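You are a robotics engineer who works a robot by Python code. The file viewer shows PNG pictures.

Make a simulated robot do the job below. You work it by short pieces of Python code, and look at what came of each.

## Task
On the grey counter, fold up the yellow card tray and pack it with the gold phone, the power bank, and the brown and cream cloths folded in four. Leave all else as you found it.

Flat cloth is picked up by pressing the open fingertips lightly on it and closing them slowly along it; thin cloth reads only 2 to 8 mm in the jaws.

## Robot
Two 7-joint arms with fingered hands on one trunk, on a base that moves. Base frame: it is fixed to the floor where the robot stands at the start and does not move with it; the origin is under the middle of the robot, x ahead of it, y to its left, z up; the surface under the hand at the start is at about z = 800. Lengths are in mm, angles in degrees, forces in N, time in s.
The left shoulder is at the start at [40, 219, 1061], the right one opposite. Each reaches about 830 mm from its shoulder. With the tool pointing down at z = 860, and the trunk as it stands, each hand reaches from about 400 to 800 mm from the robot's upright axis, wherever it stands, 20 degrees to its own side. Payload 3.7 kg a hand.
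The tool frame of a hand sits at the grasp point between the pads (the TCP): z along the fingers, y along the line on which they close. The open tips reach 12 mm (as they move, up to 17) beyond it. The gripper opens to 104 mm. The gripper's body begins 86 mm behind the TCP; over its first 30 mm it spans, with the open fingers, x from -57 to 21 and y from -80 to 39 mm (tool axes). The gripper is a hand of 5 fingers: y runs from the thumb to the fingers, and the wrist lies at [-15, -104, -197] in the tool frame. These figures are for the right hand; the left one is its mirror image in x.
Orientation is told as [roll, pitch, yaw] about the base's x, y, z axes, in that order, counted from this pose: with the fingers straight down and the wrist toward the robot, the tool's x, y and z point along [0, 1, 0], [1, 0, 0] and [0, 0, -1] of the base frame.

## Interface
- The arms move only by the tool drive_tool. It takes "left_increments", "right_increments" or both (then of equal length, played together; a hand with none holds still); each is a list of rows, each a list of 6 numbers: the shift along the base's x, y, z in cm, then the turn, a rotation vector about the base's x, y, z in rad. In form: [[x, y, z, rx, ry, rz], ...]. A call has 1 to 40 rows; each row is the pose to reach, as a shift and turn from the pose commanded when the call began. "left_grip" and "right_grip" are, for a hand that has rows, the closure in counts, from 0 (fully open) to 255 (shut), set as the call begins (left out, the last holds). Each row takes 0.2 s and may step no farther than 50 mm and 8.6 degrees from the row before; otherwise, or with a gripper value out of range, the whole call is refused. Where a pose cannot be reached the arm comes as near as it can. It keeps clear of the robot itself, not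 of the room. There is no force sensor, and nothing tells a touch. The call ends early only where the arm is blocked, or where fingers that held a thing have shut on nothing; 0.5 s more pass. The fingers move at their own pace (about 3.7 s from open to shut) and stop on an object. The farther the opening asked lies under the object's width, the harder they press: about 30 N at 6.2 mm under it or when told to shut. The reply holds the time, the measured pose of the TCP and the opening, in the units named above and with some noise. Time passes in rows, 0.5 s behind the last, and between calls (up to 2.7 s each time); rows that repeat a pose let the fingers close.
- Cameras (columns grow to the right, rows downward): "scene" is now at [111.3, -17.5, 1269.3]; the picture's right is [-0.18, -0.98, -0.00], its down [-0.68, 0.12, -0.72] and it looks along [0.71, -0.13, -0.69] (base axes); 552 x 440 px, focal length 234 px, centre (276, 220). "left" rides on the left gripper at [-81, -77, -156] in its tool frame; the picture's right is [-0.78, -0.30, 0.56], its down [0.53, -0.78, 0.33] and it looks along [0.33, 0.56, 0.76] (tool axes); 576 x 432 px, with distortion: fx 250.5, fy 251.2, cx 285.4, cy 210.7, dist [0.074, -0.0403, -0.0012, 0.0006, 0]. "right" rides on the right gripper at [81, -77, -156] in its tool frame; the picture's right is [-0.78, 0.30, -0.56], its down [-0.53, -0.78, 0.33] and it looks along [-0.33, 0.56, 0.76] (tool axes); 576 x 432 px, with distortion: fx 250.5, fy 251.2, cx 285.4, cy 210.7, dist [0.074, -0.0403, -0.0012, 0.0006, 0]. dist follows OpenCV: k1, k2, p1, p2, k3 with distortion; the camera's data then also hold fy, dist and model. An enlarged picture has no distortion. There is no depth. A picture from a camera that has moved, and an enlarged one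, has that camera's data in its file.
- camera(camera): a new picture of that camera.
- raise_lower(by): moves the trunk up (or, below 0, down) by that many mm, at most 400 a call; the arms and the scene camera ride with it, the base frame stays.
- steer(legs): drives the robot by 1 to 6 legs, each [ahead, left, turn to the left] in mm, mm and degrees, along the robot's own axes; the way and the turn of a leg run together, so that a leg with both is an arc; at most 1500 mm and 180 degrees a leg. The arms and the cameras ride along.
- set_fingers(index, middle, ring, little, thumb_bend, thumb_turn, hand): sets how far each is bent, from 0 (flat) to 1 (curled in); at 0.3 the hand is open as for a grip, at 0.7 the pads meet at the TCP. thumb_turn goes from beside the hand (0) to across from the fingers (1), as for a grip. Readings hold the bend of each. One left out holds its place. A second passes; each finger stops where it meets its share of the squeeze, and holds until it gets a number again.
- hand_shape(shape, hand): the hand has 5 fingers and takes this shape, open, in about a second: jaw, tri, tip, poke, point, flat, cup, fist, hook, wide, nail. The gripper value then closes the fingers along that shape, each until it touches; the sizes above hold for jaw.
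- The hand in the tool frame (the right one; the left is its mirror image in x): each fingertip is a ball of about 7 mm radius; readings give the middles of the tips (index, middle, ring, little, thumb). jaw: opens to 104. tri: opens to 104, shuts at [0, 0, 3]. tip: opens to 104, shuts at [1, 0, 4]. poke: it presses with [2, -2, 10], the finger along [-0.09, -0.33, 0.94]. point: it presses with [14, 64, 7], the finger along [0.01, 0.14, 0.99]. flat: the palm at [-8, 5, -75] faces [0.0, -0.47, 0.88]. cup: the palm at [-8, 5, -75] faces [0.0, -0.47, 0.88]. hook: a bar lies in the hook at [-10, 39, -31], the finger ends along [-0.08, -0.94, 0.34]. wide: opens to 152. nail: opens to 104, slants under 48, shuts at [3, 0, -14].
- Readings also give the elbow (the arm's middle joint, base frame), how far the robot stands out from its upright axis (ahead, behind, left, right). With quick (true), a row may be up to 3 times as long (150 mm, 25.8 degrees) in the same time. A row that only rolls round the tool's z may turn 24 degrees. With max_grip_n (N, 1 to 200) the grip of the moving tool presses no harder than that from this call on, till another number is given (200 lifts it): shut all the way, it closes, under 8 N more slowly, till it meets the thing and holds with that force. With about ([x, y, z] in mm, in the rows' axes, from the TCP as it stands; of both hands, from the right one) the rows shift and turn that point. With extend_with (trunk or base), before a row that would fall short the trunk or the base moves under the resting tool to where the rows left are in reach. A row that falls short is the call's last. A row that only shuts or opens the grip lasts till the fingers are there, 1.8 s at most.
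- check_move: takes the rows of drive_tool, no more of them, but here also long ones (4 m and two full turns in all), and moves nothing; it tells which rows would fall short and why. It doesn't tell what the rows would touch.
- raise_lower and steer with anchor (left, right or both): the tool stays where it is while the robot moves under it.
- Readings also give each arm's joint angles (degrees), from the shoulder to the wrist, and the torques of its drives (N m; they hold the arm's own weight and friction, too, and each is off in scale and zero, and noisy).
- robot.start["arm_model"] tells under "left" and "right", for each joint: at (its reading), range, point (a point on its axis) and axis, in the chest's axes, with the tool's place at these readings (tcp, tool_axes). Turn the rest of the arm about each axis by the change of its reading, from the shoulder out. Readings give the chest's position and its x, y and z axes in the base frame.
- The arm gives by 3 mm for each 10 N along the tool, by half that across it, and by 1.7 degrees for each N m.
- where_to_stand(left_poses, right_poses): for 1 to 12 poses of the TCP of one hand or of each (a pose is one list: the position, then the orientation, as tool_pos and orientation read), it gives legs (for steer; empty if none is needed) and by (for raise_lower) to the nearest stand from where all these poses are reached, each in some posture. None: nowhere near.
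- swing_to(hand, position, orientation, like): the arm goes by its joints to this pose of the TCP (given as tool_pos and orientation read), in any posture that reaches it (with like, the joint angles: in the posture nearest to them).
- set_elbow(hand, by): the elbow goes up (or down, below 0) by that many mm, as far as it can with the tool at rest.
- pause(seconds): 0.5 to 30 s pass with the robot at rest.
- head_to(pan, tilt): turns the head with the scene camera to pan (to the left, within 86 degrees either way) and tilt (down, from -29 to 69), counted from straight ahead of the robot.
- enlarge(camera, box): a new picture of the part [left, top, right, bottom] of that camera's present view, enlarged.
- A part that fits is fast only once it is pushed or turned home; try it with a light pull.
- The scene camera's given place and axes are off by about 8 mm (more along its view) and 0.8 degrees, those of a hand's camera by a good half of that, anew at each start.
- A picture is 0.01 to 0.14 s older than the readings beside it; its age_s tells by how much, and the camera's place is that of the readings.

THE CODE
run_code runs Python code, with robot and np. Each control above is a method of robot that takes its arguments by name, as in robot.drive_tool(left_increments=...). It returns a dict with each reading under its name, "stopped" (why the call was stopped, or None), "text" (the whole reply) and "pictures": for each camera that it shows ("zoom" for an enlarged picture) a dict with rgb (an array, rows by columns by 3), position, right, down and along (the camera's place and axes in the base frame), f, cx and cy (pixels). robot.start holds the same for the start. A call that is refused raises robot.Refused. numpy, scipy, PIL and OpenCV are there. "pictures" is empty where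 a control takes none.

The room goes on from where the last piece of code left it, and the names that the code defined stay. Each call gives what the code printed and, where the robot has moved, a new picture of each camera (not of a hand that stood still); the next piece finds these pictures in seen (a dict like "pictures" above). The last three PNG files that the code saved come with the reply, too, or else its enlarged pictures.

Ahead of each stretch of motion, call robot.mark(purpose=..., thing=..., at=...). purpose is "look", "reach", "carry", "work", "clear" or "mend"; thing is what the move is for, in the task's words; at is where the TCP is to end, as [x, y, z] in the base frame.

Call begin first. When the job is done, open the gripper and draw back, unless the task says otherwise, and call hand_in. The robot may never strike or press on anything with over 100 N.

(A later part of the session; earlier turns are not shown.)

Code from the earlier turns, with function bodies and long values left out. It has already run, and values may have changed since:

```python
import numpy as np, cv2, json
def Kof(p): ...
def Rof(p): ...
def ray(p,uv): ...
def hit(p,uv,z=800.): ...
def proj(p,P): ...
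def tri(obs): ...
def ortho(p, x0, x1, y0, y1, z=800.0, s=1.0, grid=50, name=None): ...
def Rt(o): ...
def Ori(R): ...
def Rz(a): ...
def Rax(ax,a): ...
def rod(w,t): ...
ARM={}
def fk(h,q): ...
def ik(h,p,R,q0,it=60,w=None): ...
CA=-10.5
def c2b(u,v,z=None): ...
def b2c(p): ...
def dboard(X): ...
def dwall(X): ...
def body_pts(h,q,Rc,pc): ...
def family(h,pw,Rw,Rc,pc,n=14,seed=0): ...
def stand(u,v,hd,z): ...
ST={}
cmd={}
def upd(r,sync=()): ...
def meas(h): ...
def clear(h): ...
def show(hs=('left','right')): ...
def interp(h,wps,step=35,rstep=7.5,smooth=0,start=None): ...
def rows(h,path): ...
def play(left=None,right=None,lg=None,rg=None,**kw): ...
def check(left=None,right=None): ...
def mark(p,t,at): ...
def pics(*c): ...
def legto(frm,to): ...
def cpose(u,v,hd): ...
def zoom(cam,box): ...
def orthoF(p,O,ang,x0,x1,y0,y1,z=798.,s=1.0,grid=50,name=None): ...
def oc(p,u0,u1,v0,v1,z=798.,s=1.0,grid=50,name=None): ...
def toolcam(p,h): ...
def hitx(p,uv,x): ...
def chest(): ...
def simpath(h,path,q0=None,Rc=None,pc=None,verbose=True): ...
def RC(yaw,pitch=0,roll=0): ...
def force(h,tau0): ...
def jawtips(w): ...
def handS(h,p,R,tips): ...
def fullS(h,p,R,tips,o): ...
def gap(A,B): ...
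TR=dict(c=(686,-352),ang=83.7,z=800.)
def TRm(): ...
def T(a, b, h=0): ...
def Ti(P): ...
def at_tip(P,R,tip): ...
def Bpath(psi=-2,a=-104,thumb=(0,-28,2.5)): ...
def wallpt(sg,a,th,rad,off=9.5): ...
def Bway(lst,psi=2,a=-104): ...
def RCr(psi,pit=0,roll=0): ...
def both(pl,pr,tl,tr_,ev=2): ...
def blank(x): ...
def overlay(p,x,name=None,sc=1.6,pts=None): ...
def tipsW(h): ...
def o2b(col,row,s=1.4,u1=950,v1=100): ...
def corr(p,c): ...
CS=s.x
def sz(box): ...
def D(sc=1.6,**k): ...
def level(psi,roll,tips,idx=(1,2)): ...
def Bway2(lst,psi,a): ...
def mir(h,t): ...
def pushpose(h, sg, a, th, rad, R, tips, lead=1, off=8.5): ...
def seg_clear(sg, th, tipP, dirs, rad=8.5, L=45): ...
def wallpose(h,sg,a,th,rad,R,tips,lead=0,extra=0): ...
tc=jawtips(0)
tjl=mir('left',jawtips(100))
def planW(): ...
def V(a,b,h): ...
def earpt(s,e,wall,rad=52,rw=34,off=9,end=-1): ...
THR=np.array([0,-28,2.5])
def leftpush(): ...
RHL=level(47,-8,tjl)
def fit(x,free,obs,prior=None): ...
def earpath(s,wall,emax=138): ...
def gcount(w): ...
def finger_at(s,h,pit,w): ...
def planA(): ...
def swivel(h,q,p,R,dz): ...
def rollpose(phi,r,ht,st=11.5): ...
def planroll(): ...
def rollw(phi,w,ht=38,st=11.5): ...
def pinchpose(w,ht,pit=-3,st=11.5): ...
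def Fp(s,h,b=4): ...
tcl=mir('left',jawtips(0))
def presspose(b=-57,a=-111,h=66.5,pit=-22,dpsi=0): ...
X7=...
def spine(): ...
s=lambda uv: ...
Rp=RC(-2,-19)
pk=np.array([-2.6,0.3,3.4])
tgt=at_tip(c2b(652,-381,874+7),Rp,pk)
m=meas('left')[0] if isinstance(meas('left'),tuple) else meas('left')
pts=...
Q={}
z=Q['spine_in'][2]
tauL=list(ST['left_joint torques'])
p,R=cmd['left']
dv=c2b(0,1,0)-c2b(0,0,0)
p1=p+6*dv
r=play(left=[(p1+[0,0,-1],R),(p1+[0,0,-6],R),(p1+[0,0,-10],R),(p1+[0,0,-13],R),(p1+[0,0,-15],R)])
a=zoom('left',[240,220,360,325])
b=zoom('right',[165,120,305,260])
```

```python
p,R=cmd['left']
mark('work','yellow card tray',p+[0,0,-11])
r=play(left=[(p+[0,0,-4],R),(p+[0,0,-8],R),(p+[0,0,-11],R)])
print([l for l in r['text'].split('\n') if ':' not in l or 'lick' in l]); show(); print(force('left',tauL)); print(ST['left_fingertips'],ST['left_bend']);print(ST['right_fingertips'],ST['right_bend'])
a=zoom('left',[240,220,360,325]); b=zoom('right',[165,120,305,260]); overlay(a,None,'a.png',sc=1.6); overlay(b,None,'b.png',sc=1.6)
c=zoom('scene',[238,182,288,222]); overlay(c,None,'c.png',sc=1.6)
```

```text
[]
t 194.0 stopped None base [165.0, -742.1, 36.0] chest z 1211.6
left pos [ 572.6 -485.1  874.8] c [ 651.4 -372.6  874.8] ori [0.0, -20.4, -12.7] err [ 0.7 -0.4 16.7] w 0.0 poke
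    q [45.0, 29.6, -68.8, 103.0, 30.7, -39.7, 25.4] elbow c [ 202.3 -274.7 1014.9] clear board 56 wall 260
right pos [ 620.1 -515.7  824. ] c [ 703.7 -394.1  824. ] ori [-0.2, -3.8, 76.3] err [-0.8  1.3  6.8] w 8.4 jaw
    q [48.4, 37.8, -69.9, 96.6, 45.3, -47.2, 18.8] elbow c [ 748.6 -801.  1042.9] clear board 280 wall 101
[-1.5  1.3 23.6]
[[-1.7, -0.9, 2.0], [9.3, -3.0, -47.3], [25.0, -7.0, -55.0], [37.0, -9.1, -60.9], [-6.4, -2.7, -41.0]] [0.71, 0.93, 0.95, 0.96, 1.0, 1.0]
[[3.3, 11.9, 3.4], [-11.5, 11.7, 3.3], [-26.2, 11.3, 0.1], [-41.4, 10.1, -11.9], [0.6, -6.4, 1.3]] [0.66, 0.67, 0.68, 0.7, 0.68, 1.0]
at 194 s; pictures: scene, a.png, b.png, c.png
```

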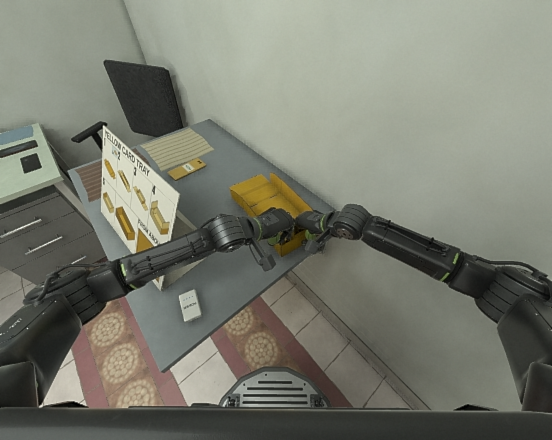

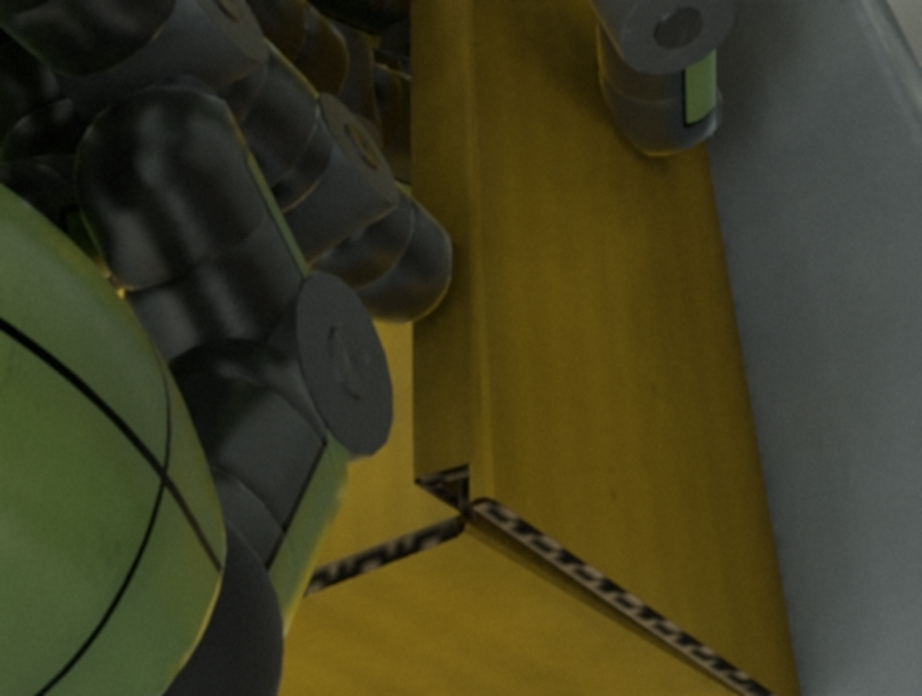

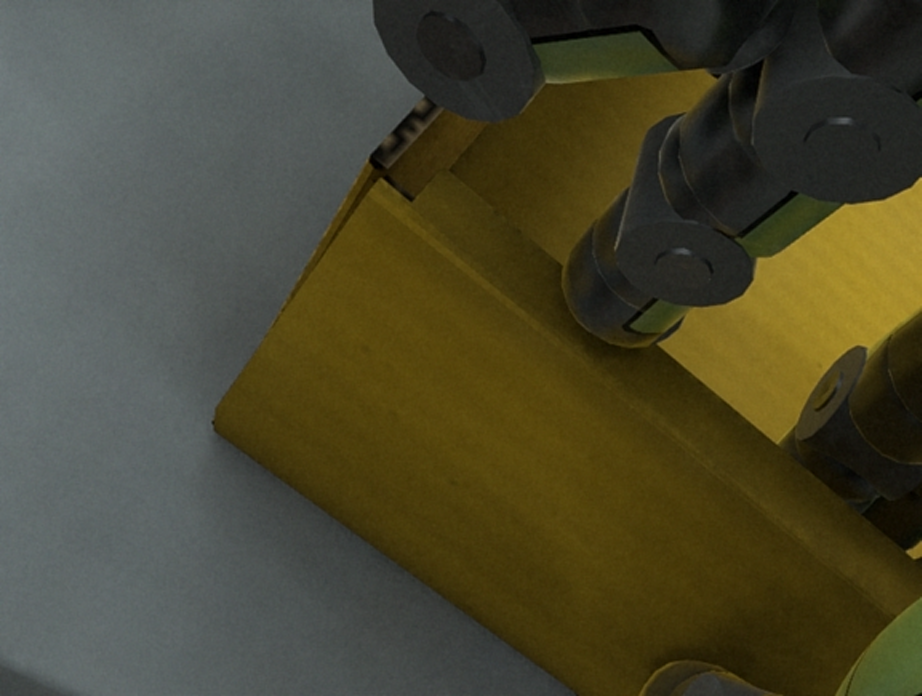

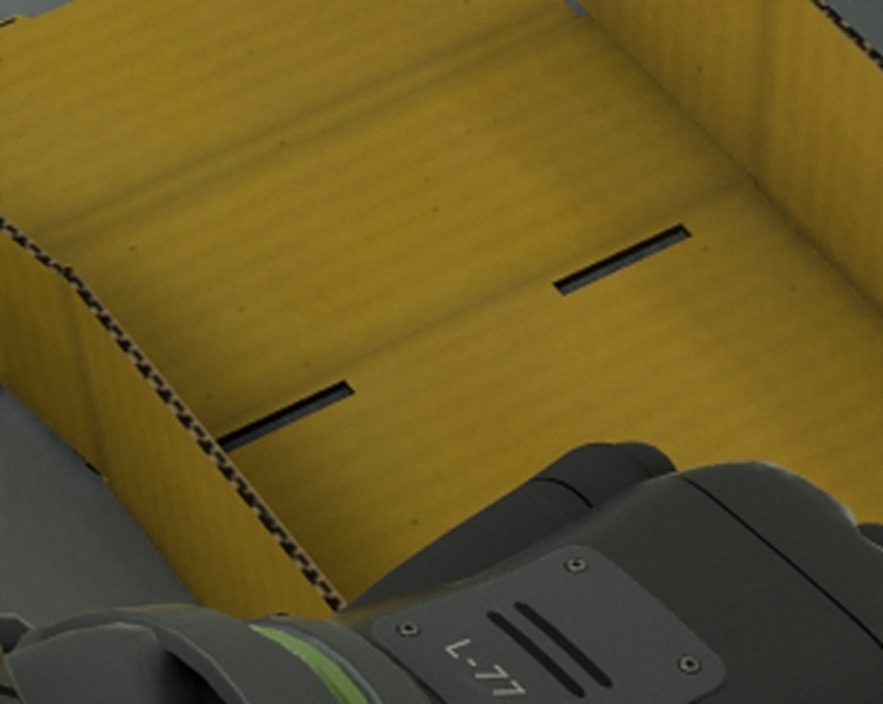

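```python
p,R=cmd['left']; pr,Rr=cmd['right']
mark('work','yellow card tray',p+[0,0,-4])
r=play(left=[(p+[0,0,-4],R),(p+[0,0,-4],R)])
print(force('left',tauL))
mark('clear','yellow card tray',p+[0,0,50])
r=play(left=interp('left',[(p+[0,0,20],R),(p+[0,0,50],R)]),right=[(pr,Rr),(pr+[0,0,7],Rr)])
show()
a=zoom('left',[240,200,400,345]); b=zoom('right',[165,120,305,260]); overlay(a,None,'a.png',sc=1.6); overlay(b,None,'b.png',sc=1.6)
c=zoom('scene',[215,165,335,270]); overlay(c,None,'c.png',sc=1.6)
```

```text
[ 0.1  1.7 27.1]
t 196.2 stopped None base [165.0, -742.1, 36.0] chest z 1211.4
left pos [ 571.  -485.2  907.5] c [ 649.9 -373.   907.5] ori [-0.1, -18.9, -12.5] err [-0.9 -0.5 -0.6] w 0.0 poke
    q [49.3, 30.5, -68.7, 107.3, 34.0, -45.6, 27.3] elbow c [ 208.3 -262.5 1033.2] clear board 57 wall 259
right pos [ 619.2 -516.4  824.6] c [ 702.9 -394.9  824.6] ori [0.2, -3.3, 76.3] err [-1.7  0.6  0.4] w 8.5 jaw
    q [49.5, 38.3, -71.1, 97.5, 45.6, -47.3, 20.0] elbow c [ 751.9 -801.2 1048. ] clear board 279 wall 96
at 196 s; pictures: scene, left, a.png, b.png, c.png
```

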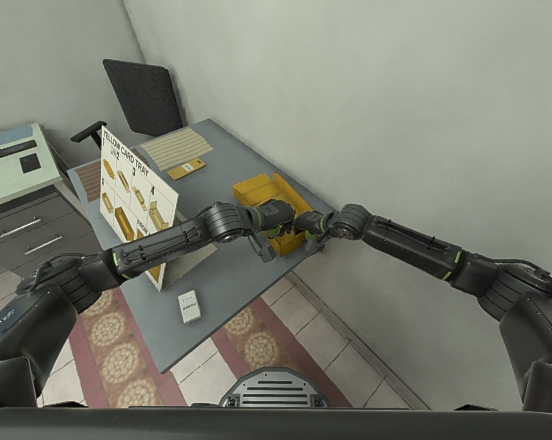

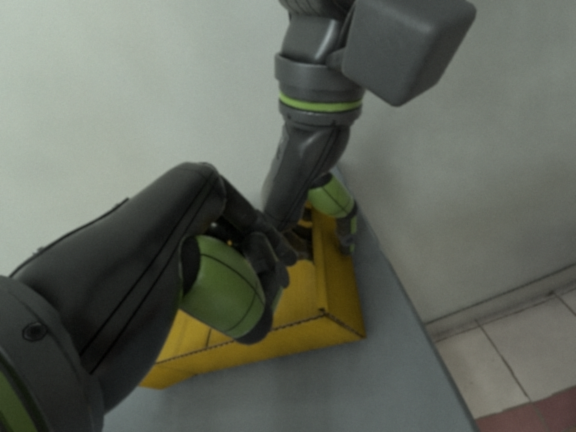

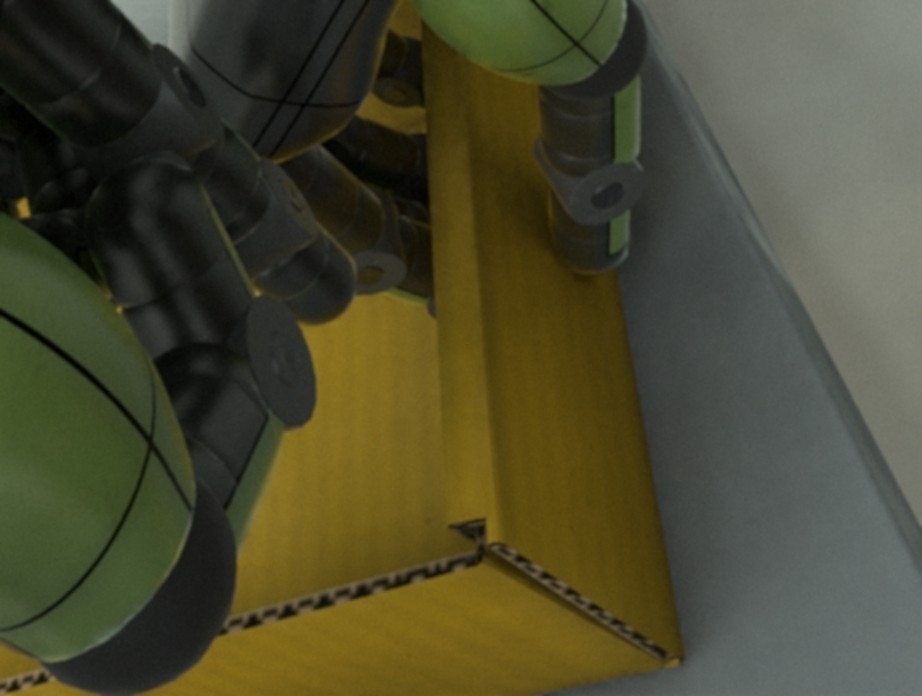

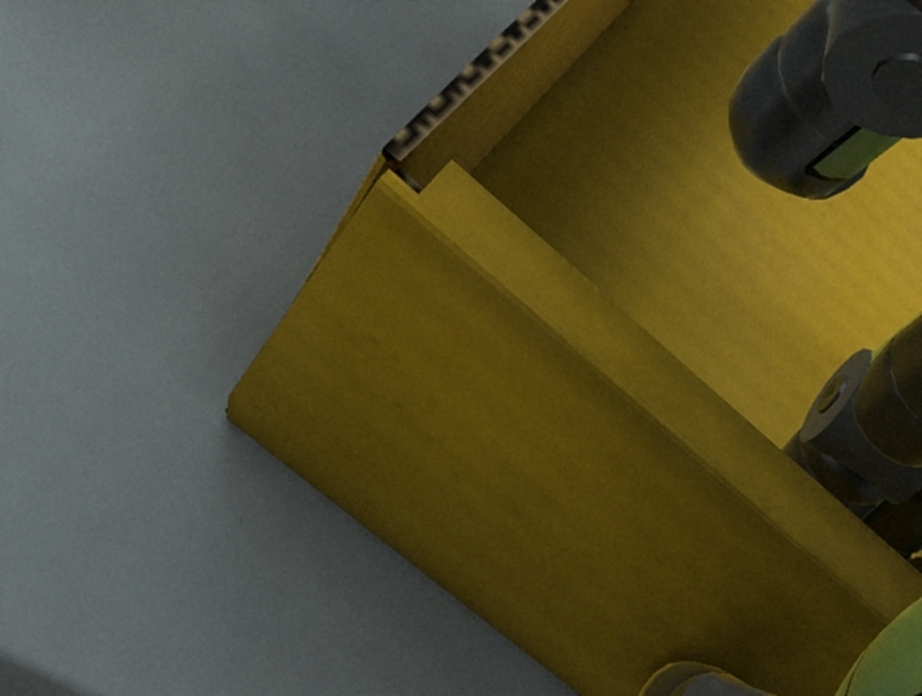

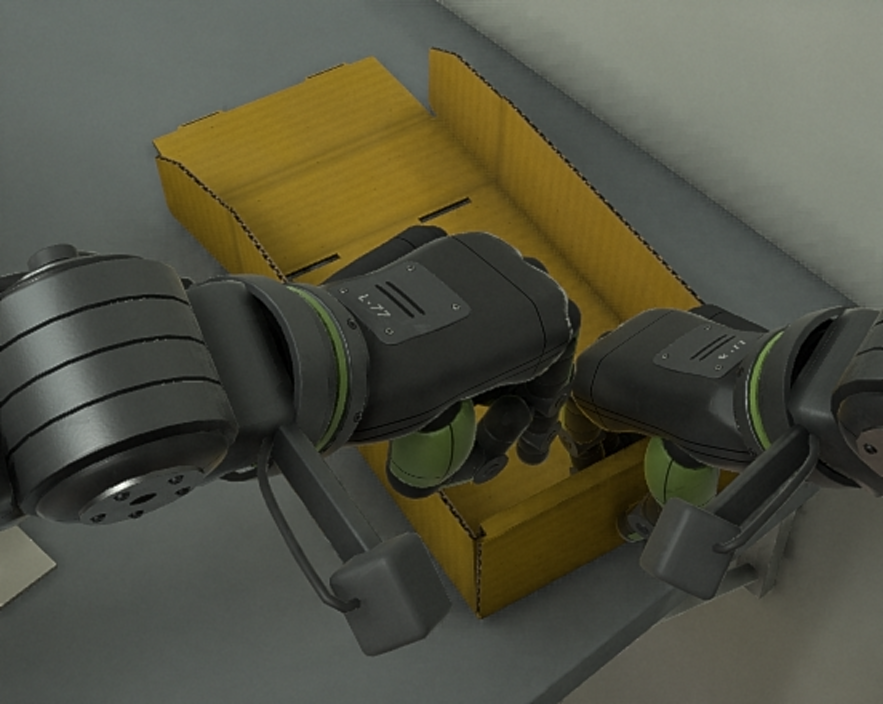

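```python
pts={'spine_out':((485,518),(417,196)),'spine_in':((447,525),(452,160)),'wall_top_out':((499,543),(382,172))}
for k,(l,rr) in pts.items():
    o=tri([(a,s(l)),(b,s(rr))]); print(k,np.round(b2c(o[0]),1),o[1])
cs=corr(c,CS)
X8=fit(dict(X7,ang=79,F=0,F1=0,F2=0,z=799,roll=0,pitch=0),['u','v','ang','B','W','eFB','eFW'],[(cs,D(iFW=(373,56),iFB=(152,141),sFW=(445,210),sFB=(313,265),cNB=(480,616),wNB=(478,538),wFB=(234,210),wFW=(516,107),eFW2=(430,48),eFB2=(157,158)))])
overlay(cs,X8,'c.png');
```

```text
spine_out [ 630.3 -370.6  855.2] [1.5 1.5]
spine_in [ 631.8 -364.   856.6] [1.3 1.3]
wall_top_out [ 625.1 -371.9  856.1] [1. 1.]
{'u': 728.4, 'v': -281.0, 'ang': 78.2, 'B': 90.7, 'W': 83.6, 'eFB': -8.2, 'eFW': 5.4} res [1.5 1.3 1.9 3.  1.3 1.6 1.9 8.3 1.2 0.1]
at 196 s; pictures: c.png
```

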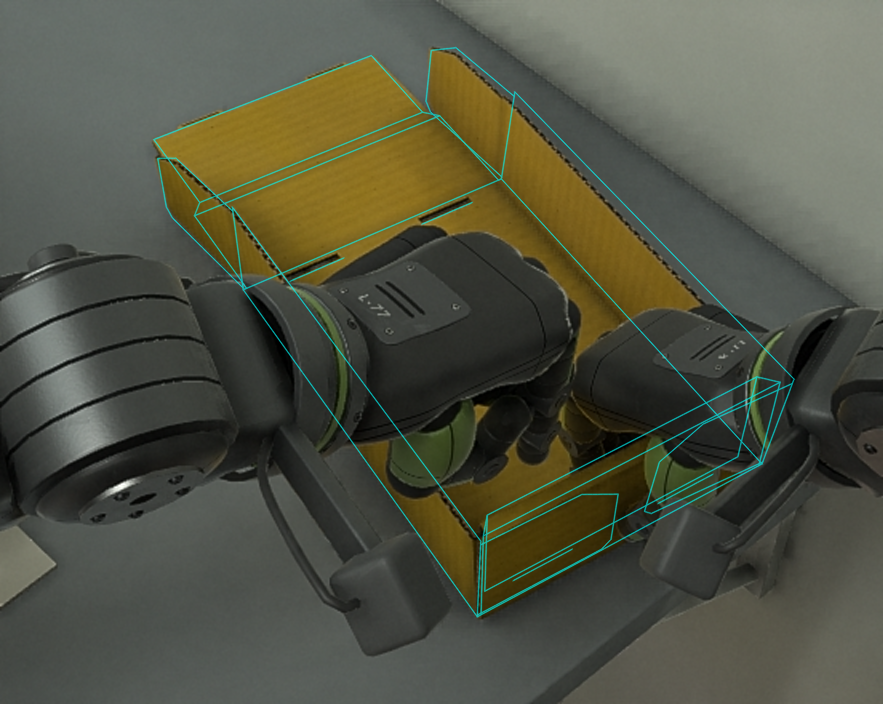

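```python
TR.update(c=(727,-283),ang=78.2,z=799.)
def trayT(u,v,ang): return c2b(u,v,799.),Rz(ang+CA)
def carry_path(h,wps,start=None):
    # rigid motion of hand with the tray; wps: (u,v,ang,dz)
    p0,R0=start or cmd[h]; o0,Q0=trayT(*TR['c'],TR['ang']); out=[]
    for u,v,an,dz in wps:
        o,Q=trayT(u,v,an); M=Q@Q0.T; out.append((o+M@(p0-o0)+[0,0,dz],M@R0))
    return out
W1=[(715,-288,77,2),(695,-298,72,3),(672,-308,64,3),(652,-318,55,3),(637,-326,45,3),(628,-332,35,3),(624,-336,25,3),(623,-338,17,2),(623,-338,12,0)]
for u,v,an,_ in W1: print(round(u+250*np.cos(np.radians(an))+72.5*np.sin(np.radians(an))),end=' ')
wr=carry_path('right',W1); pr1=interp('right',wr,step=30,rstep=6)
print(len(pr1),b2c(pr1[-1][0]))
o=simpath('right',pr1); check(right=pr1)
jt=jawtips(40); print(tjl,tcl)
for park in [(600,-250,960,60),(620,-200,1000,60),(600,-258,960,93),(640,-230,1000,80)]:
    pl=interp('left',[(c2b(640,-340,960),RC(15,-15)),(c2b(*park[:3]),RC(park[3],-5))])
    print(park,len(pl)); both(pl,[cmd['right']]*4+pr1,mir(jawtips(50)),tc)
```

```text
842 841 847 855 865 874 881 883 883 16 [ 511.4 -362.9  824.2]
right end q [  31.5   -6.5  -70.1   91.3  -13.5 -110.5   88.3] elbow c [ 557.3 -662.1  948.6] min board 59 wall 98 err 0.0
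right every row is in reach
right fingertips at the last pose, as now bent (base frame): [[447.0, -444.0, 821.0], [448.0, -458.0, 822.0], [450.0, -474.0, 826.0], [450.0, -491.0, 837.0], [429.0, -451.0, 823.0]]
[[ -6.   57.    3.5]
 [ 11.   57.    4. ]
 [ 27.5  58.    0. ]
 [ 42.5  55.2 -18.7]
 [ -0.  -58.    2.5]] [[ -6.    7.    3.5]
 [ 11.    7.    4. ]
 [ 27.5   8.    0. ]
 [ 42.5  10.  -12. ]
 [ -0.   -8.    2.5]]
(600, -250, 960, 60) 10
Traceback (most recent call last):
  File "code98", line 17, in <module>
    print(park,len(pl)); both(pl,[cmd['right']]*4+pr1,mir(jawtips(50)),tc)
                                                      ~~~^^^^^^^^^^^^^
TypeError: mir() missing 1 required positional argument: 't'
at 196 s; pictures: scene
```

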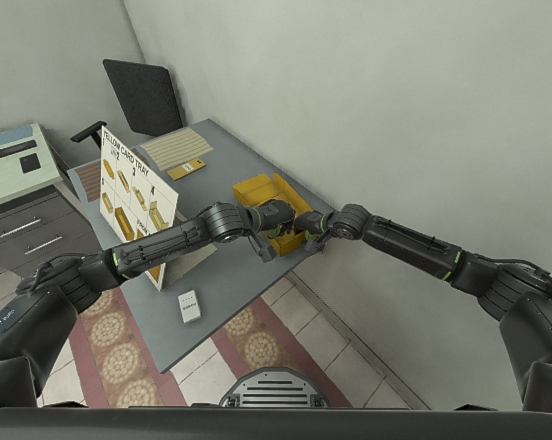

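```python
print(ARM['right']['rng'].T, ARM['left']['rng'].T)
ml=lambda t:np.array(t)*[-1,1,1]
for park in [(600,-250,960,60),(620,-200,1000,60),(600,-258,960,93),(640,-230,1000,80)]:
    pl=interp('left',[(c2b(640,-340,960),RC(15,-15)),(c2b(*park[:3]),RC(park[3],-5))])
    print(park,len(pl)); both(pl,[cmd['right']]*4+pr1,ml(jawtips(50)),tc)
```

```text
[[ -66.  -23. -147.    2. -164. -115. -172.]
 [ 170.  147.  147.  144.  164.  115.  172.]] [[ -66.  -23. -147.    2. -164. -115. -172.]
 [ 170.  147.  147.  144.  164.  115.  172.]]
(600, -250, 960, 60) 10
left end q [  54.3   21.4  -57.2  103.8   17.6 -100.3   67.6] elbow c [ 262.8 -269.6 1044.4] min board 56 wall 250 err 0.0
right end q [  31.5   -6.5  -70.2   91.3  -13.5 -110.5   88.3] elbow c [ 557.4 -662.   948.7] min board 59 wall 95 err 0.0
min hand gap (4, 19, 3) at row 0 of 20
(620, -200, 1000, 60) 10
left end q [ 61.8  21.3 -55.   94.2  23.3 -96.4  61.9] elbow c [ 276.8 -255.1 1079.4] min board 43 wall 230 err 0.0
right end q [  31.5   -6.5  -70.2   91.3  -13.5 -110.5   88.3] elbow c [ 557.4 -662.   948.7] min board 59 wall 95 err 0.0
min hand gap (4, 19, 3) at row 0 of 20
(600, -258, 960, 93) 14
left end q [  75.3   15.   -82.9   91.1   37.4 -113.   112.1] elbow c [ 324.6 -258.2 1134.9] min board 57 wall 189 err 14.0
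right end q [  31.5   -6.5  -70.2   91.3  -13.5 -110.5   88.3] elbow c [ 557.4 -662.   948.7] min board 59 wall 95 err 0.0
min hand gap (4, 19, 3) at row 0 of 20
(640, -230, 1000, 80) 12
left end q [  62.5    8.2  -55.2   85.5   11.6 -111.1   76.4] elbow c [ 338.1 -293.3 1075.6] min board 50 wall 171 err 0.0
right end q [  31.5   -6.5  -70.2   91.3  -13.5 -110.5   88.3] elbow c [ 557.4 -662.   948.7] min board 59 wall 95 err 0.0
min hand gap (4, 19, 3) at row 0 of 20
at 196 s; pictures: none, as the robot has not moved
```

```python
Rc,pc=chest()
def tpose(u,v,an,a,b,h):
    o,Q=trayT(u,v,an); return o+Q@np.array([a,-b,h])
def step2(a,pit,roll,an0,c0=(623,-338),c1=(655,-335),an1=-92,h=32,n=12):
    out=[]
    for k in np.linspace(0,1,n):
        an=an0+(an1-an0)*k; kk=np.clip((k-.55)/.45,0,1); u=c0[0]+(c1[0]-c0[0])*kk; v=c0[1]+(c1[1]-c0[1])*kk
        out.append((tpose(u,v,an,a,-81.5,h),RCr(an+82,pit,roll)))
    return out
import itertools,io,contextlib
res=[]
for an0 in (12,):
  for a,pit,roll in itertools.product((-30,20,60),(-20,-10,0,10),(-25,-12,0,12,25)):
    P2=step2(a,pit,roll,an0)
    pl=interp('left',[(c2b(640,-340,960),RC(15,-15)),(P2[0][0]+[0,0,110],P2[0][1]),P2[0]])+P2[1:]
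    q=np.array(ST['left_joint angles']); me=0; mb=mw=1e9; mg=1e9
    for p,R in pl:
        q,e=ik('left',Rc.T@(p-pc),Rc.T@R,q); X,rad,PP=body_pts('left',q,Rc,pc); me=max(me,e); mb=min(mb,np.min(dboard(X)-rad)); mw=min(mw,np.min(dwall(X)-rad))
        mg=min(mg,np.min(np.minimum(q-ARM['left']['rng'][:,0],ARM['left']['rng'][:,1]-q)))
    res.append((an0,a,pit,roll,round(me,1),round(mb),round(mw),round(mg)))
for x in sorted(res,key=lambda x:(x[4],-x[7]))[:30]: print(x)
```

```text
(12, 60, 0, -25, np.float64(0.0), 29, 136, 18)
(12, 60, -10, -25, np.float64(0.0), 17, 152, 16)
(12, 60, 10, -12, np.float64(0.0), 44, 124, 11)
(12, 60, 0, -12, np.float64(0.0), 47, 140, 10)
(12, 60, -10, -12, np.float64(0.0), 28, 153, 8)
(12, -30, -10, -25, np.float64(0.0), -34, 149, 7)
(12, 20, -20, -25, np.float64(0.0), -12, 165, 7)
(12, 60, 10, 0, np.float64(0.0), 48, 117, 7)
(12, 60, 0, 0, np.float64(0.0), 60, 122, 5)
(12, 60, 10, 12, np.float64(0.0), 54, 85, 5)
(12, 60, -20, 0, np.float64(0.0), 33, 121, 4)
(12, 60, -10, 0, np.float64(0.0), 41, 122, 4)
(12, 20, -20, -12, np.float64(0.0), 1, 168, 3)
(12, 20, -10, -12, np.float64(0.0), 11, 153, 3)
(12, 60, -10, 12, np.float64(0.0), 56, 95, 3)
(12, 20, 0, -25, np.float64(0.1), 0, 135, 14)
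(12, 60, -20, -25, np.float64(0.1), 9, 166, 13)
(12, 20, -10, -25, np.float64(0.1), -10, 150, 12)
(12, 60, 10, -25, np.float64(0.1), 27, 121, 11)
(12, 60, -20, -12, np.float64(0.1), 19, 147, 8)
(12, 20, 10, -12, np.float64(0.1), 25, 122, 7)
(12, 20, 0, -12, np.float64(0.1), 25, 138, 5)
(12, 60, 0, 12, np.float64(0.1), 61, 92, 4)
(12, -30, -20, -25, np.float64(0.1), -35, 163, 2)
(12, 60, -20, 12, np.float64(0.1), 47, 97, 2)
(12, -30, -20, -12, np.float64(1.0), -22, 166, 2)
(12, -30, 10, 0, np.float64(1.4), 2, 124, 2)
(12, -30, 10, 25, np.float64(1.4), 40, 131, 2)
(12, -30, 10, 12, np.float64(1.8), 23, 127, 2)
(12, 20, 10, 25, np.float64(2.0), 55, 96, 2)
at 196 s; pictures: none, as the robot has not moved
```

```python
P2=step2(60,0,-12,12)
pl=interp('left',[(c2b(640,-345,950),RC(8,-15)),(c2b(645,-270,965),RCr(55,-5,-6)),(P2[0][0]+[0,0,115],P2[0][1])],smooth=1)
print(len(pl),b2c(pl[-1][0]))
pr=[cmd['right']]*3+pr1
both(pl,pr,ml(jawtips(10)),tc)
oL=simpath('left',pl+[pl[-1]]*(len(pr)-len(pl)),verbose=False); oR=simpath('right',pr,verbose=False); plx=pl+[pl[-1]]*(len(pr)-len(pl))
print([gap(fullS('left',*plx[k],ml(jawtips(10)),oL[k]),fullS('right',*pr[k],tc,oR[k]))[0] for k in range(len(pr))])
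pd=interp('left',[P2[0]],start=pl[-1]); o2=simpath('left',pd,q0=oL[-1][0])
print([gap(fullS('left',*pd[k],ml(jawtips(50)),o2[k]),fullS('right',*pr[-1],tc,oR[-1])) for k in range(len(pd))])
check(left=pl+pd+P2[1:])
```

```text
15 [ 664.7 -245.8  946. ]
left end q [  55.8    4.7  -53.7   81.1    7.6 -105.7   95.1] elbow c [ 340.3 -318.5 1042.9] min board 50 wall 158 err 0.0
right end q [  31.5   -6.5  -70.2   91.3  -13.5 -110.5   88.3] elbow c [ 557.4 -662.   948.7] min board 59 wall 95 err 0.0
min hand gap (-16, 37, 8) at row 17 of 19
[21, 34, 44, 45, 54, 59, 57, 71, 93, 88, 81, 66, 46, 29, 9, -3, -11, -16, -16]
left end q [ 47.5   4.2 -58.4  71.    2.7 -90.8 100.7] elbow c [ 323.7 -341.1 1004.9] min board 58 wall 158 err 0.0
[(-24, 39, 8), (-34, 39, 8), (-41, 39, 8), (-43, 39, 8)]
left every row is in reach
left fingertips at the last pose, as now bent (base frame): [[648.0, -528.0, 829.0], [652.0, -507.0, 875.0], [654.0, -489.0, 880.0], [657.0, -476.0, 883.0], [647.0, -522.0, 873.0]]
at 196 s; pictures: scene
```

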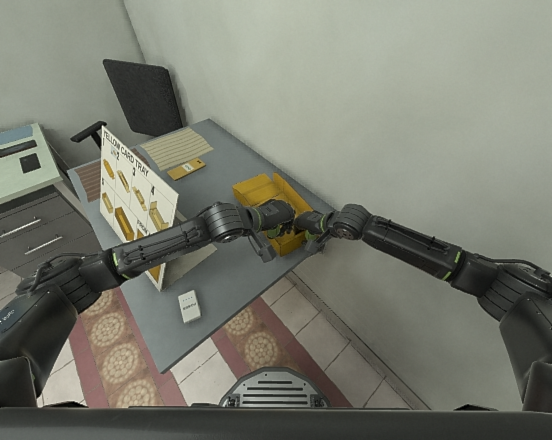

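```python
def gaps(pl,pr,tl,tr_,qL=None,qR=None,verbose=True):
    n=max(len(pl),len(pr)); pl=list(pl)+[pl[-1]]*(n-len(pl)); pr=list(pr)+[pr[-1]]*(n-len(pr))
    oL=simpath('left',pl,q0=qL,verbose=verbose); oR=simpath('right',pr,q0=qR,verbose=verbose)
    g=[gap(fullS('left',*pl[k],tl,oL[k]),fullS('right',*pr[k],tr_,oR[k]))[0] for k in range(n)]
    print('gaps',g); return oL[-1][0],oR[-1][0]
for park in [(665,-240,1030,70,-5,-8),(650,-220,1030,50,-10,0),(650,-230,1060,70,-5,-8),(680,-220,1010,60,-5,0)]:
    pl=interp('left',[(c2b(640,-345,965),RC(8,-15)),(c2b(*park[:3]),RCr(*park[3:]))],smooth=1)
    print(park,len(pl)); gaps(pl,pr,ml(jawtips(10)),tc)
```

```text
(665, -240, 1030, 70, -5, -8) 11
left end q [  64.8   11.6  -54.6   90.1   19.3 -102.4   75.1] elbow c [ 326.8 -278.1 1088.4] min board 54 wall 185 err 0.0
right end q [  31.5   -6.5  -70.2   91.3  -13.5 -110.5   88.3] elbow c [ 557.4 -662.   948.7] min board 59 wall 95 err 0.0
gaps [24, 42, 56, 64, 79, 81, 86, 104, 123, 132, 125, 113, 100, 86, 71, 57, 47, 40, 34]
(650, -220, 1030, 50, -10, 0) 8
left end q [ 65.7  20.6 -58.   95.8  25.2 -90.8  58. ] elbow c [ 285.7 -251.1 1096.7] min board 57 wall 229 err 0.0
right end q [  31.5   -6.5  -70.2   91.3  -13.5 -110.5   88.3] elbow c [ 557.4 -662.   948.7] min board 59 wall 95 err 0.0
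gaps [24, 44, 63, 80, 98, 101, 114, 140, 145, 153, 149, 138, 126, 113, 100, 89, 81, 74, 68]
(650, -230, 1060, 70, -5, -8) 11
left end q [  67.8   14.1  -53.3   92.5   23.  -105.    74.1] elbow c [ 319.3 -265.4 1105.2] min board 59 wall 200 err 0.0
right end q [  31.5   -6.5  -70.2   91.3  -13.5 -110.5   88.3] elbow c [ 557.4 -662.   948.7] min board 59 wall 95 err 0.0
gaps [24, 43, 60, 71, 88, 96, 103, 123, 146, 156, 149, 137, 122, 107, 93, 79, 70, 62, 55]
(680, -220, 1010, 60, -5, 0) 10
left end q [ 67.6  11.3 -58.7  81.5  22.8 -94.3  63.3] elbow c [ 332.1 -275.4 1101.6] min board 46 wall 170 err 0.0
right end q [  31.5   -6.5  -70.2   91.3  -13.5 -110.5   88.3] elbow c [ 557.4 -662.   948.7] min board 59 wall 95 err 0.0
gaps [24, 42, 55, 64, 79, 76, 86, 110, 137, 145, 132, 121, 108, 93, 79, 65, 56, 49, 43]
at 196 s; pictures: none, as the robot has not moved
```

```python
park=(650,-220,1030,50,-10,0)
pl=interp('left',[(c2b(640,-345,965),RC(8,-15)),(c2b(*park[:3]),RCr(*park[3:]))],smooth=1)
mark('carry','yellow card tray',pr[-1][0])
r=play(left=pl,right=pr[:10]); show()
if not r['stopped']:
    oL=simpath('left',[cmd['left']]); oR=simpath('right',pr[10:])
    g=[gap(fullS('left',*cmd['left'],ml(jawtips(10)),oL[0]),fullS('right',*pr[10+k],tc,oR[k]))[0] for k in range(len(oR))]; print(g)
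    if min(g)>25:
        r=play(right=pr[10:]); show()
c=sz([170,165,330,300]); overlay(c,None,'c.png',sc=1.6)
```

```text
t 198.8 stopped None base [165.0, -742.1, 36.0] chest z 1211.1
left pos [ 597.7 -335.4 1030.2] c [ 648.8 -220.9 1030.2] ori [0.1, -10.0, 39.5] err [-1.3 -0.6  0.2] w 0.0 poke
    q [65.6, 21.0, -57.8, 96.9, 25.3, -91.5, 58.2] elbow c [ 284.7 -251.4 1097. ] clear board 58 wall 232
right pos [ 500.3 -512.   827.6] c [ 585.2 -412.3  827.6] ori [0.2, -3.3, 53.1] err [-2.1  0.5  0.4] w 8.2 jaw
    q [35.5, 25.5, -69.7, 115.3, 8.7, -79.5, 58.2] elbow c [ 687.9 -777.7  975.9] clear board 202 wall 158
left end q [ 65.7  20.6 -57.9  95.9  25.2 -91.   58. ] elbow c [ 286.  -250.7 1096.1] min board 57 wall 229 err 0.0
right end q [  30.8   -6.7  -69.4   91.5  -14.6 -110.4   87.4] elbow c [ 554.2 -663.3  946.4] min board 59 wall 173 err 0.0
[149, 138, 126, 113, 100, 89, 81, 74, 68]
t 201.6 stopped None base [165.0, -742.1, 36.0] chest z 1211.8
left pos [ 596.8 -334.2 1029.7] c [ 647.7 -219.8 1029.7] ori [0.0, -10.0, 39.5] err [-2.2  0.6 -0.3] w 0.0 poke
    q [65.5, 21.0, -57.9, 96.8, 25.2, -91.4, 58.2] elbow c [ 283.6 -251.6 1096.9] clear board 58 wall 233
right pos [ 434.5 -448.5  825.1] c [ 509.  -361.8  825.1] ori [-0.1, -3.2, 10.3] err [-2.2  1.5  0.9] w 7.6 jaw
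    q [34.6, -5.9, -73.6, 91.4, -9.3, -111.8, 92.1] elbow c [ 568.9 -655.3  957.2] clear board 58 wall 279
at 202 s; pictures: scene, right, left, c.png
```

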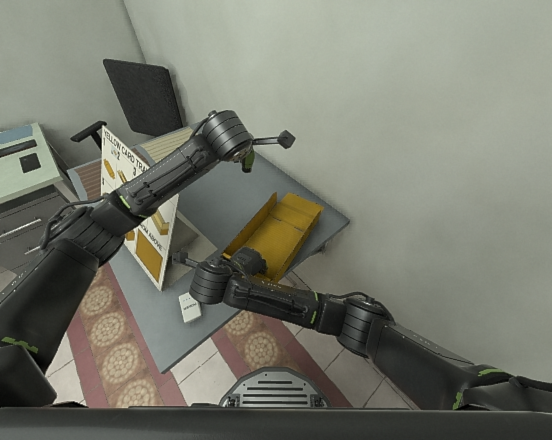

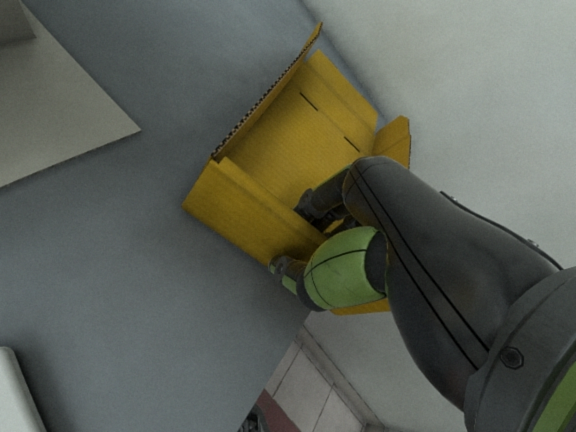

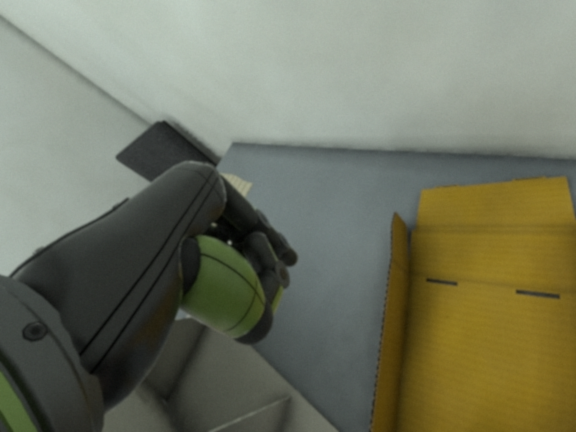

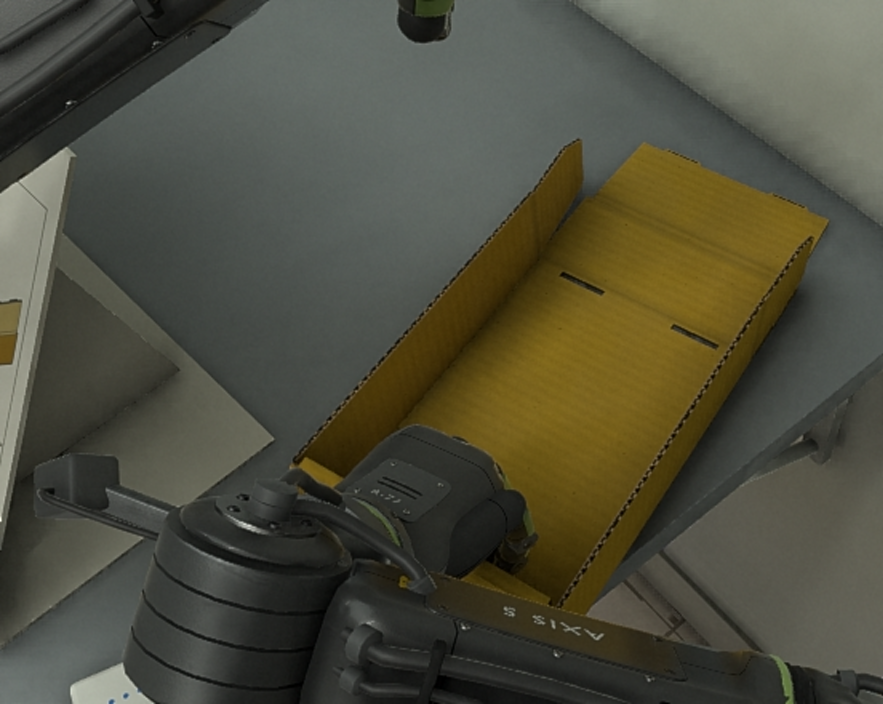

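```python
X9=fit(dict(X8,u=623,v=-338,ang=12,W=90,eFW=-5),['u','v','ang','B','W','eFB','eFW','F2'],[(c,D(iFW=(829,222),iFB=(643,143),sFW=(695,336),sFB=(582,283),wNB=(296,460),wNW=(557,605),wFB=(533,192),eFW2=(811,238),eFB2=(580,139)))])
overlay(c,X9,'c.png')
print(THR); print(RHL is not None)
```

```text
{'u': 623.4, 'v': -333.3, 'ang': 15.6, 'B': 89.5, 'W': 92.8, 'eFB': -7.3, 'eFW': -0.6, 'F2': -4.1} res [1.5 1.6 0.9 1.  1.  2.7 1.9 2.4 0.6]
[  0.  -28.    2.5]
True
at 202 s; pictures: c.png
```

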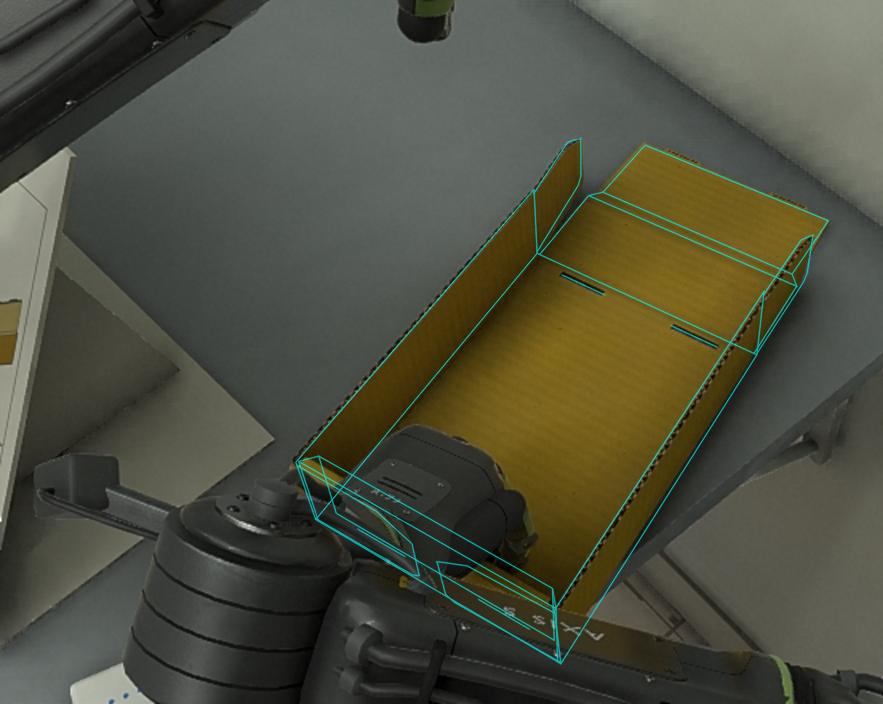

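```python
TR.update(c=(623.4,-333.3),ang=15.6)
b0=zoom('right',[175,130,345,290])
p,R=cmd['right']
mark('clear','yellow card tray',p)
r=play(right=[(p,R)],rg=gcount(34)); show(('right',))
b=zoom('right',[175,130,345,290]); overlay(b0,None,'a.png'); overlay(b,None,'b.png'); print(ST['right_fingertips'])
```

```text
t 203.4 stopped None base [165.0, -742.1, 36.0] chest z 1211.8
right pos [ 435.2 -449.4  824.6] c [ 509.8 -362.6  824.6] ori [-0.1, -3.2, 10.3] err [-1.5  0.6  0.4] w 33.8 jaw
    q [34.6, -5.7, -73.6, 91.6, -9.3, -111.8, 92.1] elbow c [ 569.1 -656.4  957. ] clear board 59 wall 278
[[5.8, 25.2, 3.6], [-11.5, 23.9, 3.8], [-27.2, 24.0, -0.2], [-41.9, 27.4, -11.9], [0.3, -25.3, 3.8]]
at 203 s; pictures: scene, right, a.png, b.png
```

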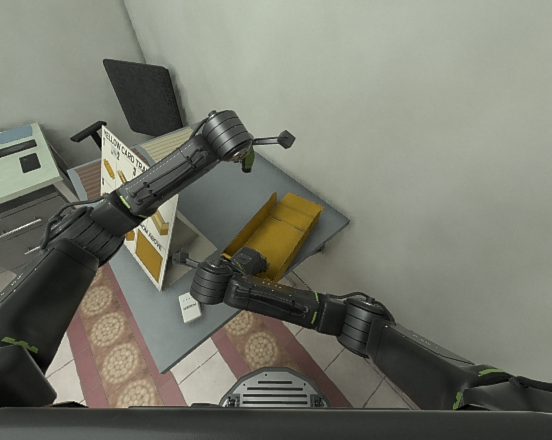

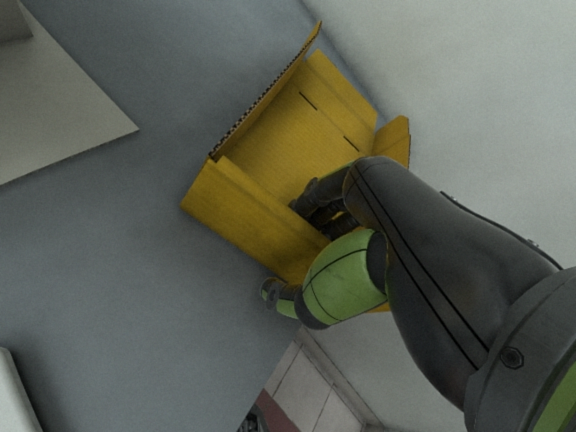

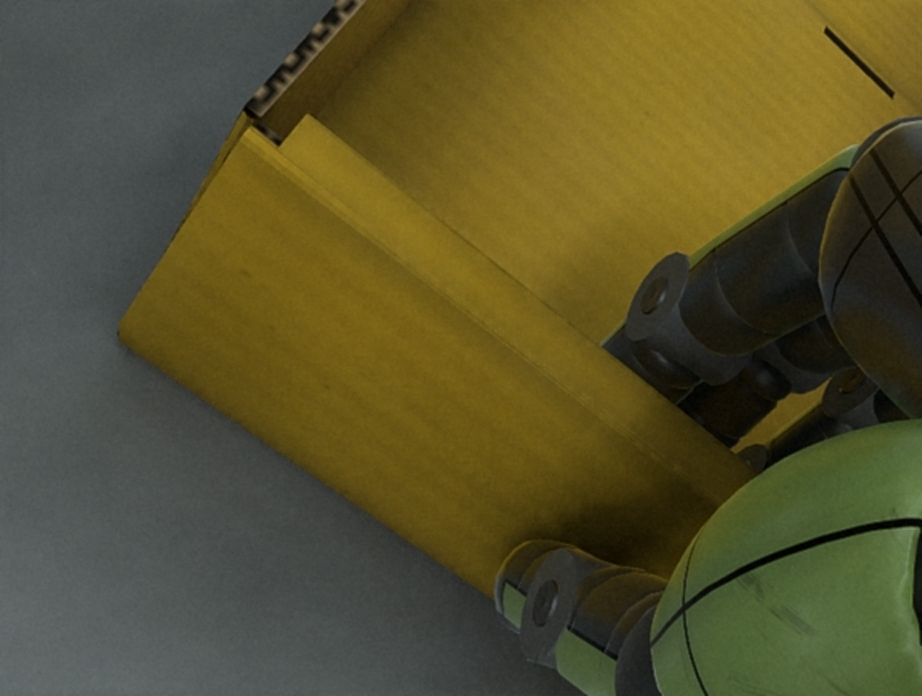

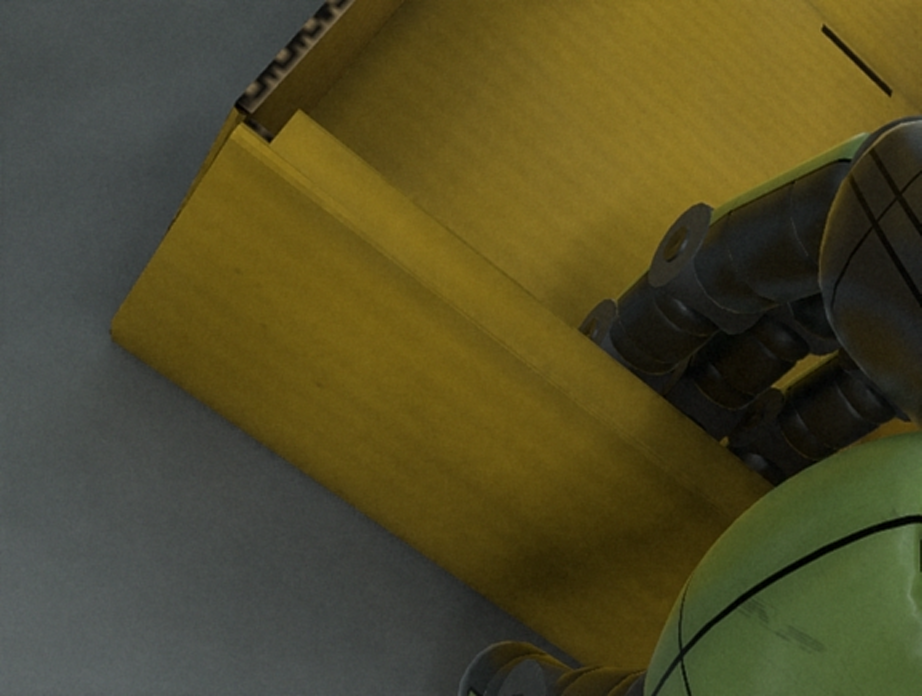

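```python
p,R=cmd['right']
WAIT=(c2b(660,-560,960),RCr(80,-30,4))
pr2=interp('right',[(T(-113,8,58),R),(T(-110,22,92),RC(26,-3)),(c2b(560,-470,925),RC(52,-12)),WAIT],smooth=0)
PG=step2(60,0,-12,15.6,c0=TR['c'],n=16)
pl2=[cmd['left']]*5+interp('left',[(PG[0][0]+[0,0,70],PG[0][1])])
print(len(pr2),len(pl2)); qL,qR=gaps(pl2,pr2,ml(jawtips(50)),jawtips(60))
pl3=interp('left',[PG[0]],start=pl2[-1])+PG[1:]
gaps(pl3,[WAIT],ml(jawtips(10)),jawtips(60),qL,qR); check(left=pl2[5:]+pl3,right=pr2)
```

```text
12 12
left end q [  53.2    5.3  -56.8   77.3    6.7 -101.7  100.7] elbow c [ 332.  -321.6 1030.4] min board 41 wall 159 err 0.0
right end q [-17.1  75.2 -16.2 142.    5.  -25.4  59.1] elbow c [  696.1 -1036.3  1125.4] min board 69 wall 151 err 64.1
gaps [43, 35, 29, 58, 89, 112, 136, 129, 129, 134, 139, 145]
left end q [ 58.4   3.7 -71.1  58.6  71.7 -51.   -8.2] elbow c [ 349.2 -319.6 1050.7] min board 40 wall 140 err 0.0
right end q [-17.1  75.3 -16.2 142.    5.  -25.4  59.2] elbow c [  696.1 -1036.3  1125.5] min board 414 wall 151 err 17.8
gaps [129, 118, 119, 121, 122, 124, 121, 110, 100, 90, 82, 75, 70, 66, 64, 65, 67]
left every row is in reach
left fingertips at the last pose, as now bent (base frame): [[648.0, -528.0, 829.0], [652.0, -507.0, 875.0], [654.0, -489.0, 880.0], [657.0, -476.0, 883.0], [647.0, -522.0, 873.0]]
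right right hand would fall short: row 9, 10, 11, 12 (row 9: joint 4 at its end (1 is at the shoulder); short by 27.0 mm and 6.0 degrees; the last pose is in reach with the trunk moved by -300.0 mm; with extend_with the robot looks for a place from which the rows are in reach)
right fingertips at the last pose, as now bent (base frame): [[548.0, -647.0, 969.0], [564.0, -653.0, 968.0], [579.0, -661.0, 970.0], [592.0, -670.0, 981.0], [537.0, -689.0, 945.0]]
at 203 s; pictures: scene
```

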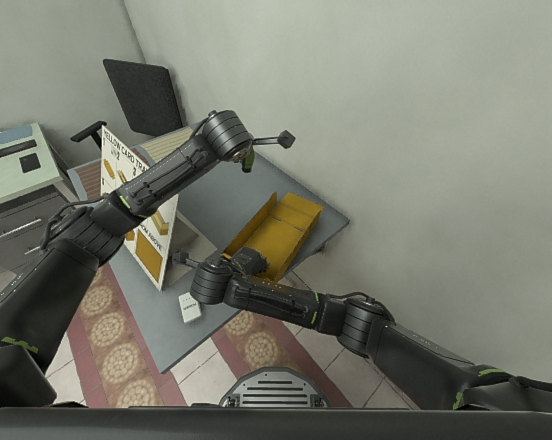

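```python
for W_ in [(700,-540,900,75,-15,0),(690,-550,900,70,-5,0),(720,-545,900,70,-15,0),(660,-545,895,65,-5,0),(740,-540,900,70,-20,0)]:
    WAIT=(c2b(*W_[:3]),RCr(*W_[3:]))
    pr2=interp('right',[(T(-113,8,58),R),(T(-110,22,92),RC(26,-3)),(c2b(575,-460,900),RC(48,-4)),WAIT],smooth=0)
    print(W_,len(pr2)); qL,qR=gaps(pl2,pr2,ml(jawtips(50)),jawtips(60))
    gaps(pl3,[WAIT],ml(jawtips(10)),jawtips(60),qL,qR,verbose=False)
```

```text
(700, -540, 900, 75, -15, 0) 11
left end q [  53.2    5.3  -56.8   77.3    6.7 -101.7  100.7] elbow c [ 332.  -321.6 1030.4] min board 41 wall 159 err 0.0
right end q [  1.   55.2 -23.  133.5  31.5 -51.   24.4] elbow c [ 680.1 -981.7 1026.1] min board 69 wall 157 err 10.7
gaps [43, 35, 29, 61, 94, 117, 135, 152, 156, 160, 167, 154]
gaps [140, 128, 129, 131, 133, 124, 113, 103, 94, 87, 81, 76, 73, 72, 73, 76, 75]
(690, -550, 900, 70, -5, 0) 11
left end q [  53.2    5.3  -56.8   77.3    6.7 -101.7  100.7] elbow c [ 332.  -321.6 1030.4] min board 41 wall 159 err 0.0
right end q [  5.3  45.8 -20.9 135.5  32.4 -73.4  23.4] elbow c [ 668.  -945.8  989.6] min board 69 wall 165 err 10.7
gaps [43, 35, 29, 61, 94, 117, 129, 141, 151, 158, 164, 151]
gaps [136, 126, 128, 129, 131, 125, 113, 103, 93, 85, 78, 73, 70, 69, 69, 72, 76]
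(720, -545, 900, 70, -15, 0) 11
left end q [  53.2    5.3  -56.8   77.3    6.7 -101.7  100.7] elbow c [ 332.  -321.6 1030.4] min board 41 wall 159 err 0.0
right end q [ -0.3  54.6 -20.4 132.6  29.1 -52.4  27.6] elbow c [ 676.3 -983.6 1023.7] min board 69 wall 141 err 10.7
gaps [43, 35, 29, 61, 94, 117, 133, 148, 162, 169, 179, 166]
gaps [153, 142, 144, 145, 139, 128, 118, 108, 101, 95, 90, 87, 85, 85, 87, 86, 75]
(660, -545, 895, 65, -5, 0) 10
left end q [  53.2    5.3  -56.8   77.3    6.7 -101.7  100.7] elbow c [ 332.  -321.6 1030.4] min board 41 wall 159 err 0.0
right end q [  5.   40.6 -26.6 139.2  21.  -79.7  30.8] elbow c [ 651.2 -930.4  968.9] min board 69 wall 196 err 10.7
gaps [43, 35, 29, 61, 94, 117, 132, 149, 162, 169, 155, 142]
gaps [126, 114, 115, 117, 119, 120, 115, 104, 93, 84, 76, 69, 64, 61, 60, 61, 63]
(740, -540, 900, 70, -20, 0) 12
left end q [  53.2    5.3  -56.8   77.3    6.7 -101.7  100.7] elbow c [ 332.  -321.6 1030.4] min board 41 wall 159 err 0.0
right end q [ -1.8  57.6 -20.7 129.4  26.6 -42.3  30. ] elbow c [ 680.2 -993.5 1037.1] min board 69 wall 123 err 10.7
gaps [43, 35, 29, 61, 94, 117, 130, 143, 154, 158, 165, 176]
gaps [162, 151, 153, 150, 139, 129, 119, 111, 105, 100, 97, 94, 94, 95, 93, 81, 72]
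at 203 s; pictures: none, as the robot has not moved
```

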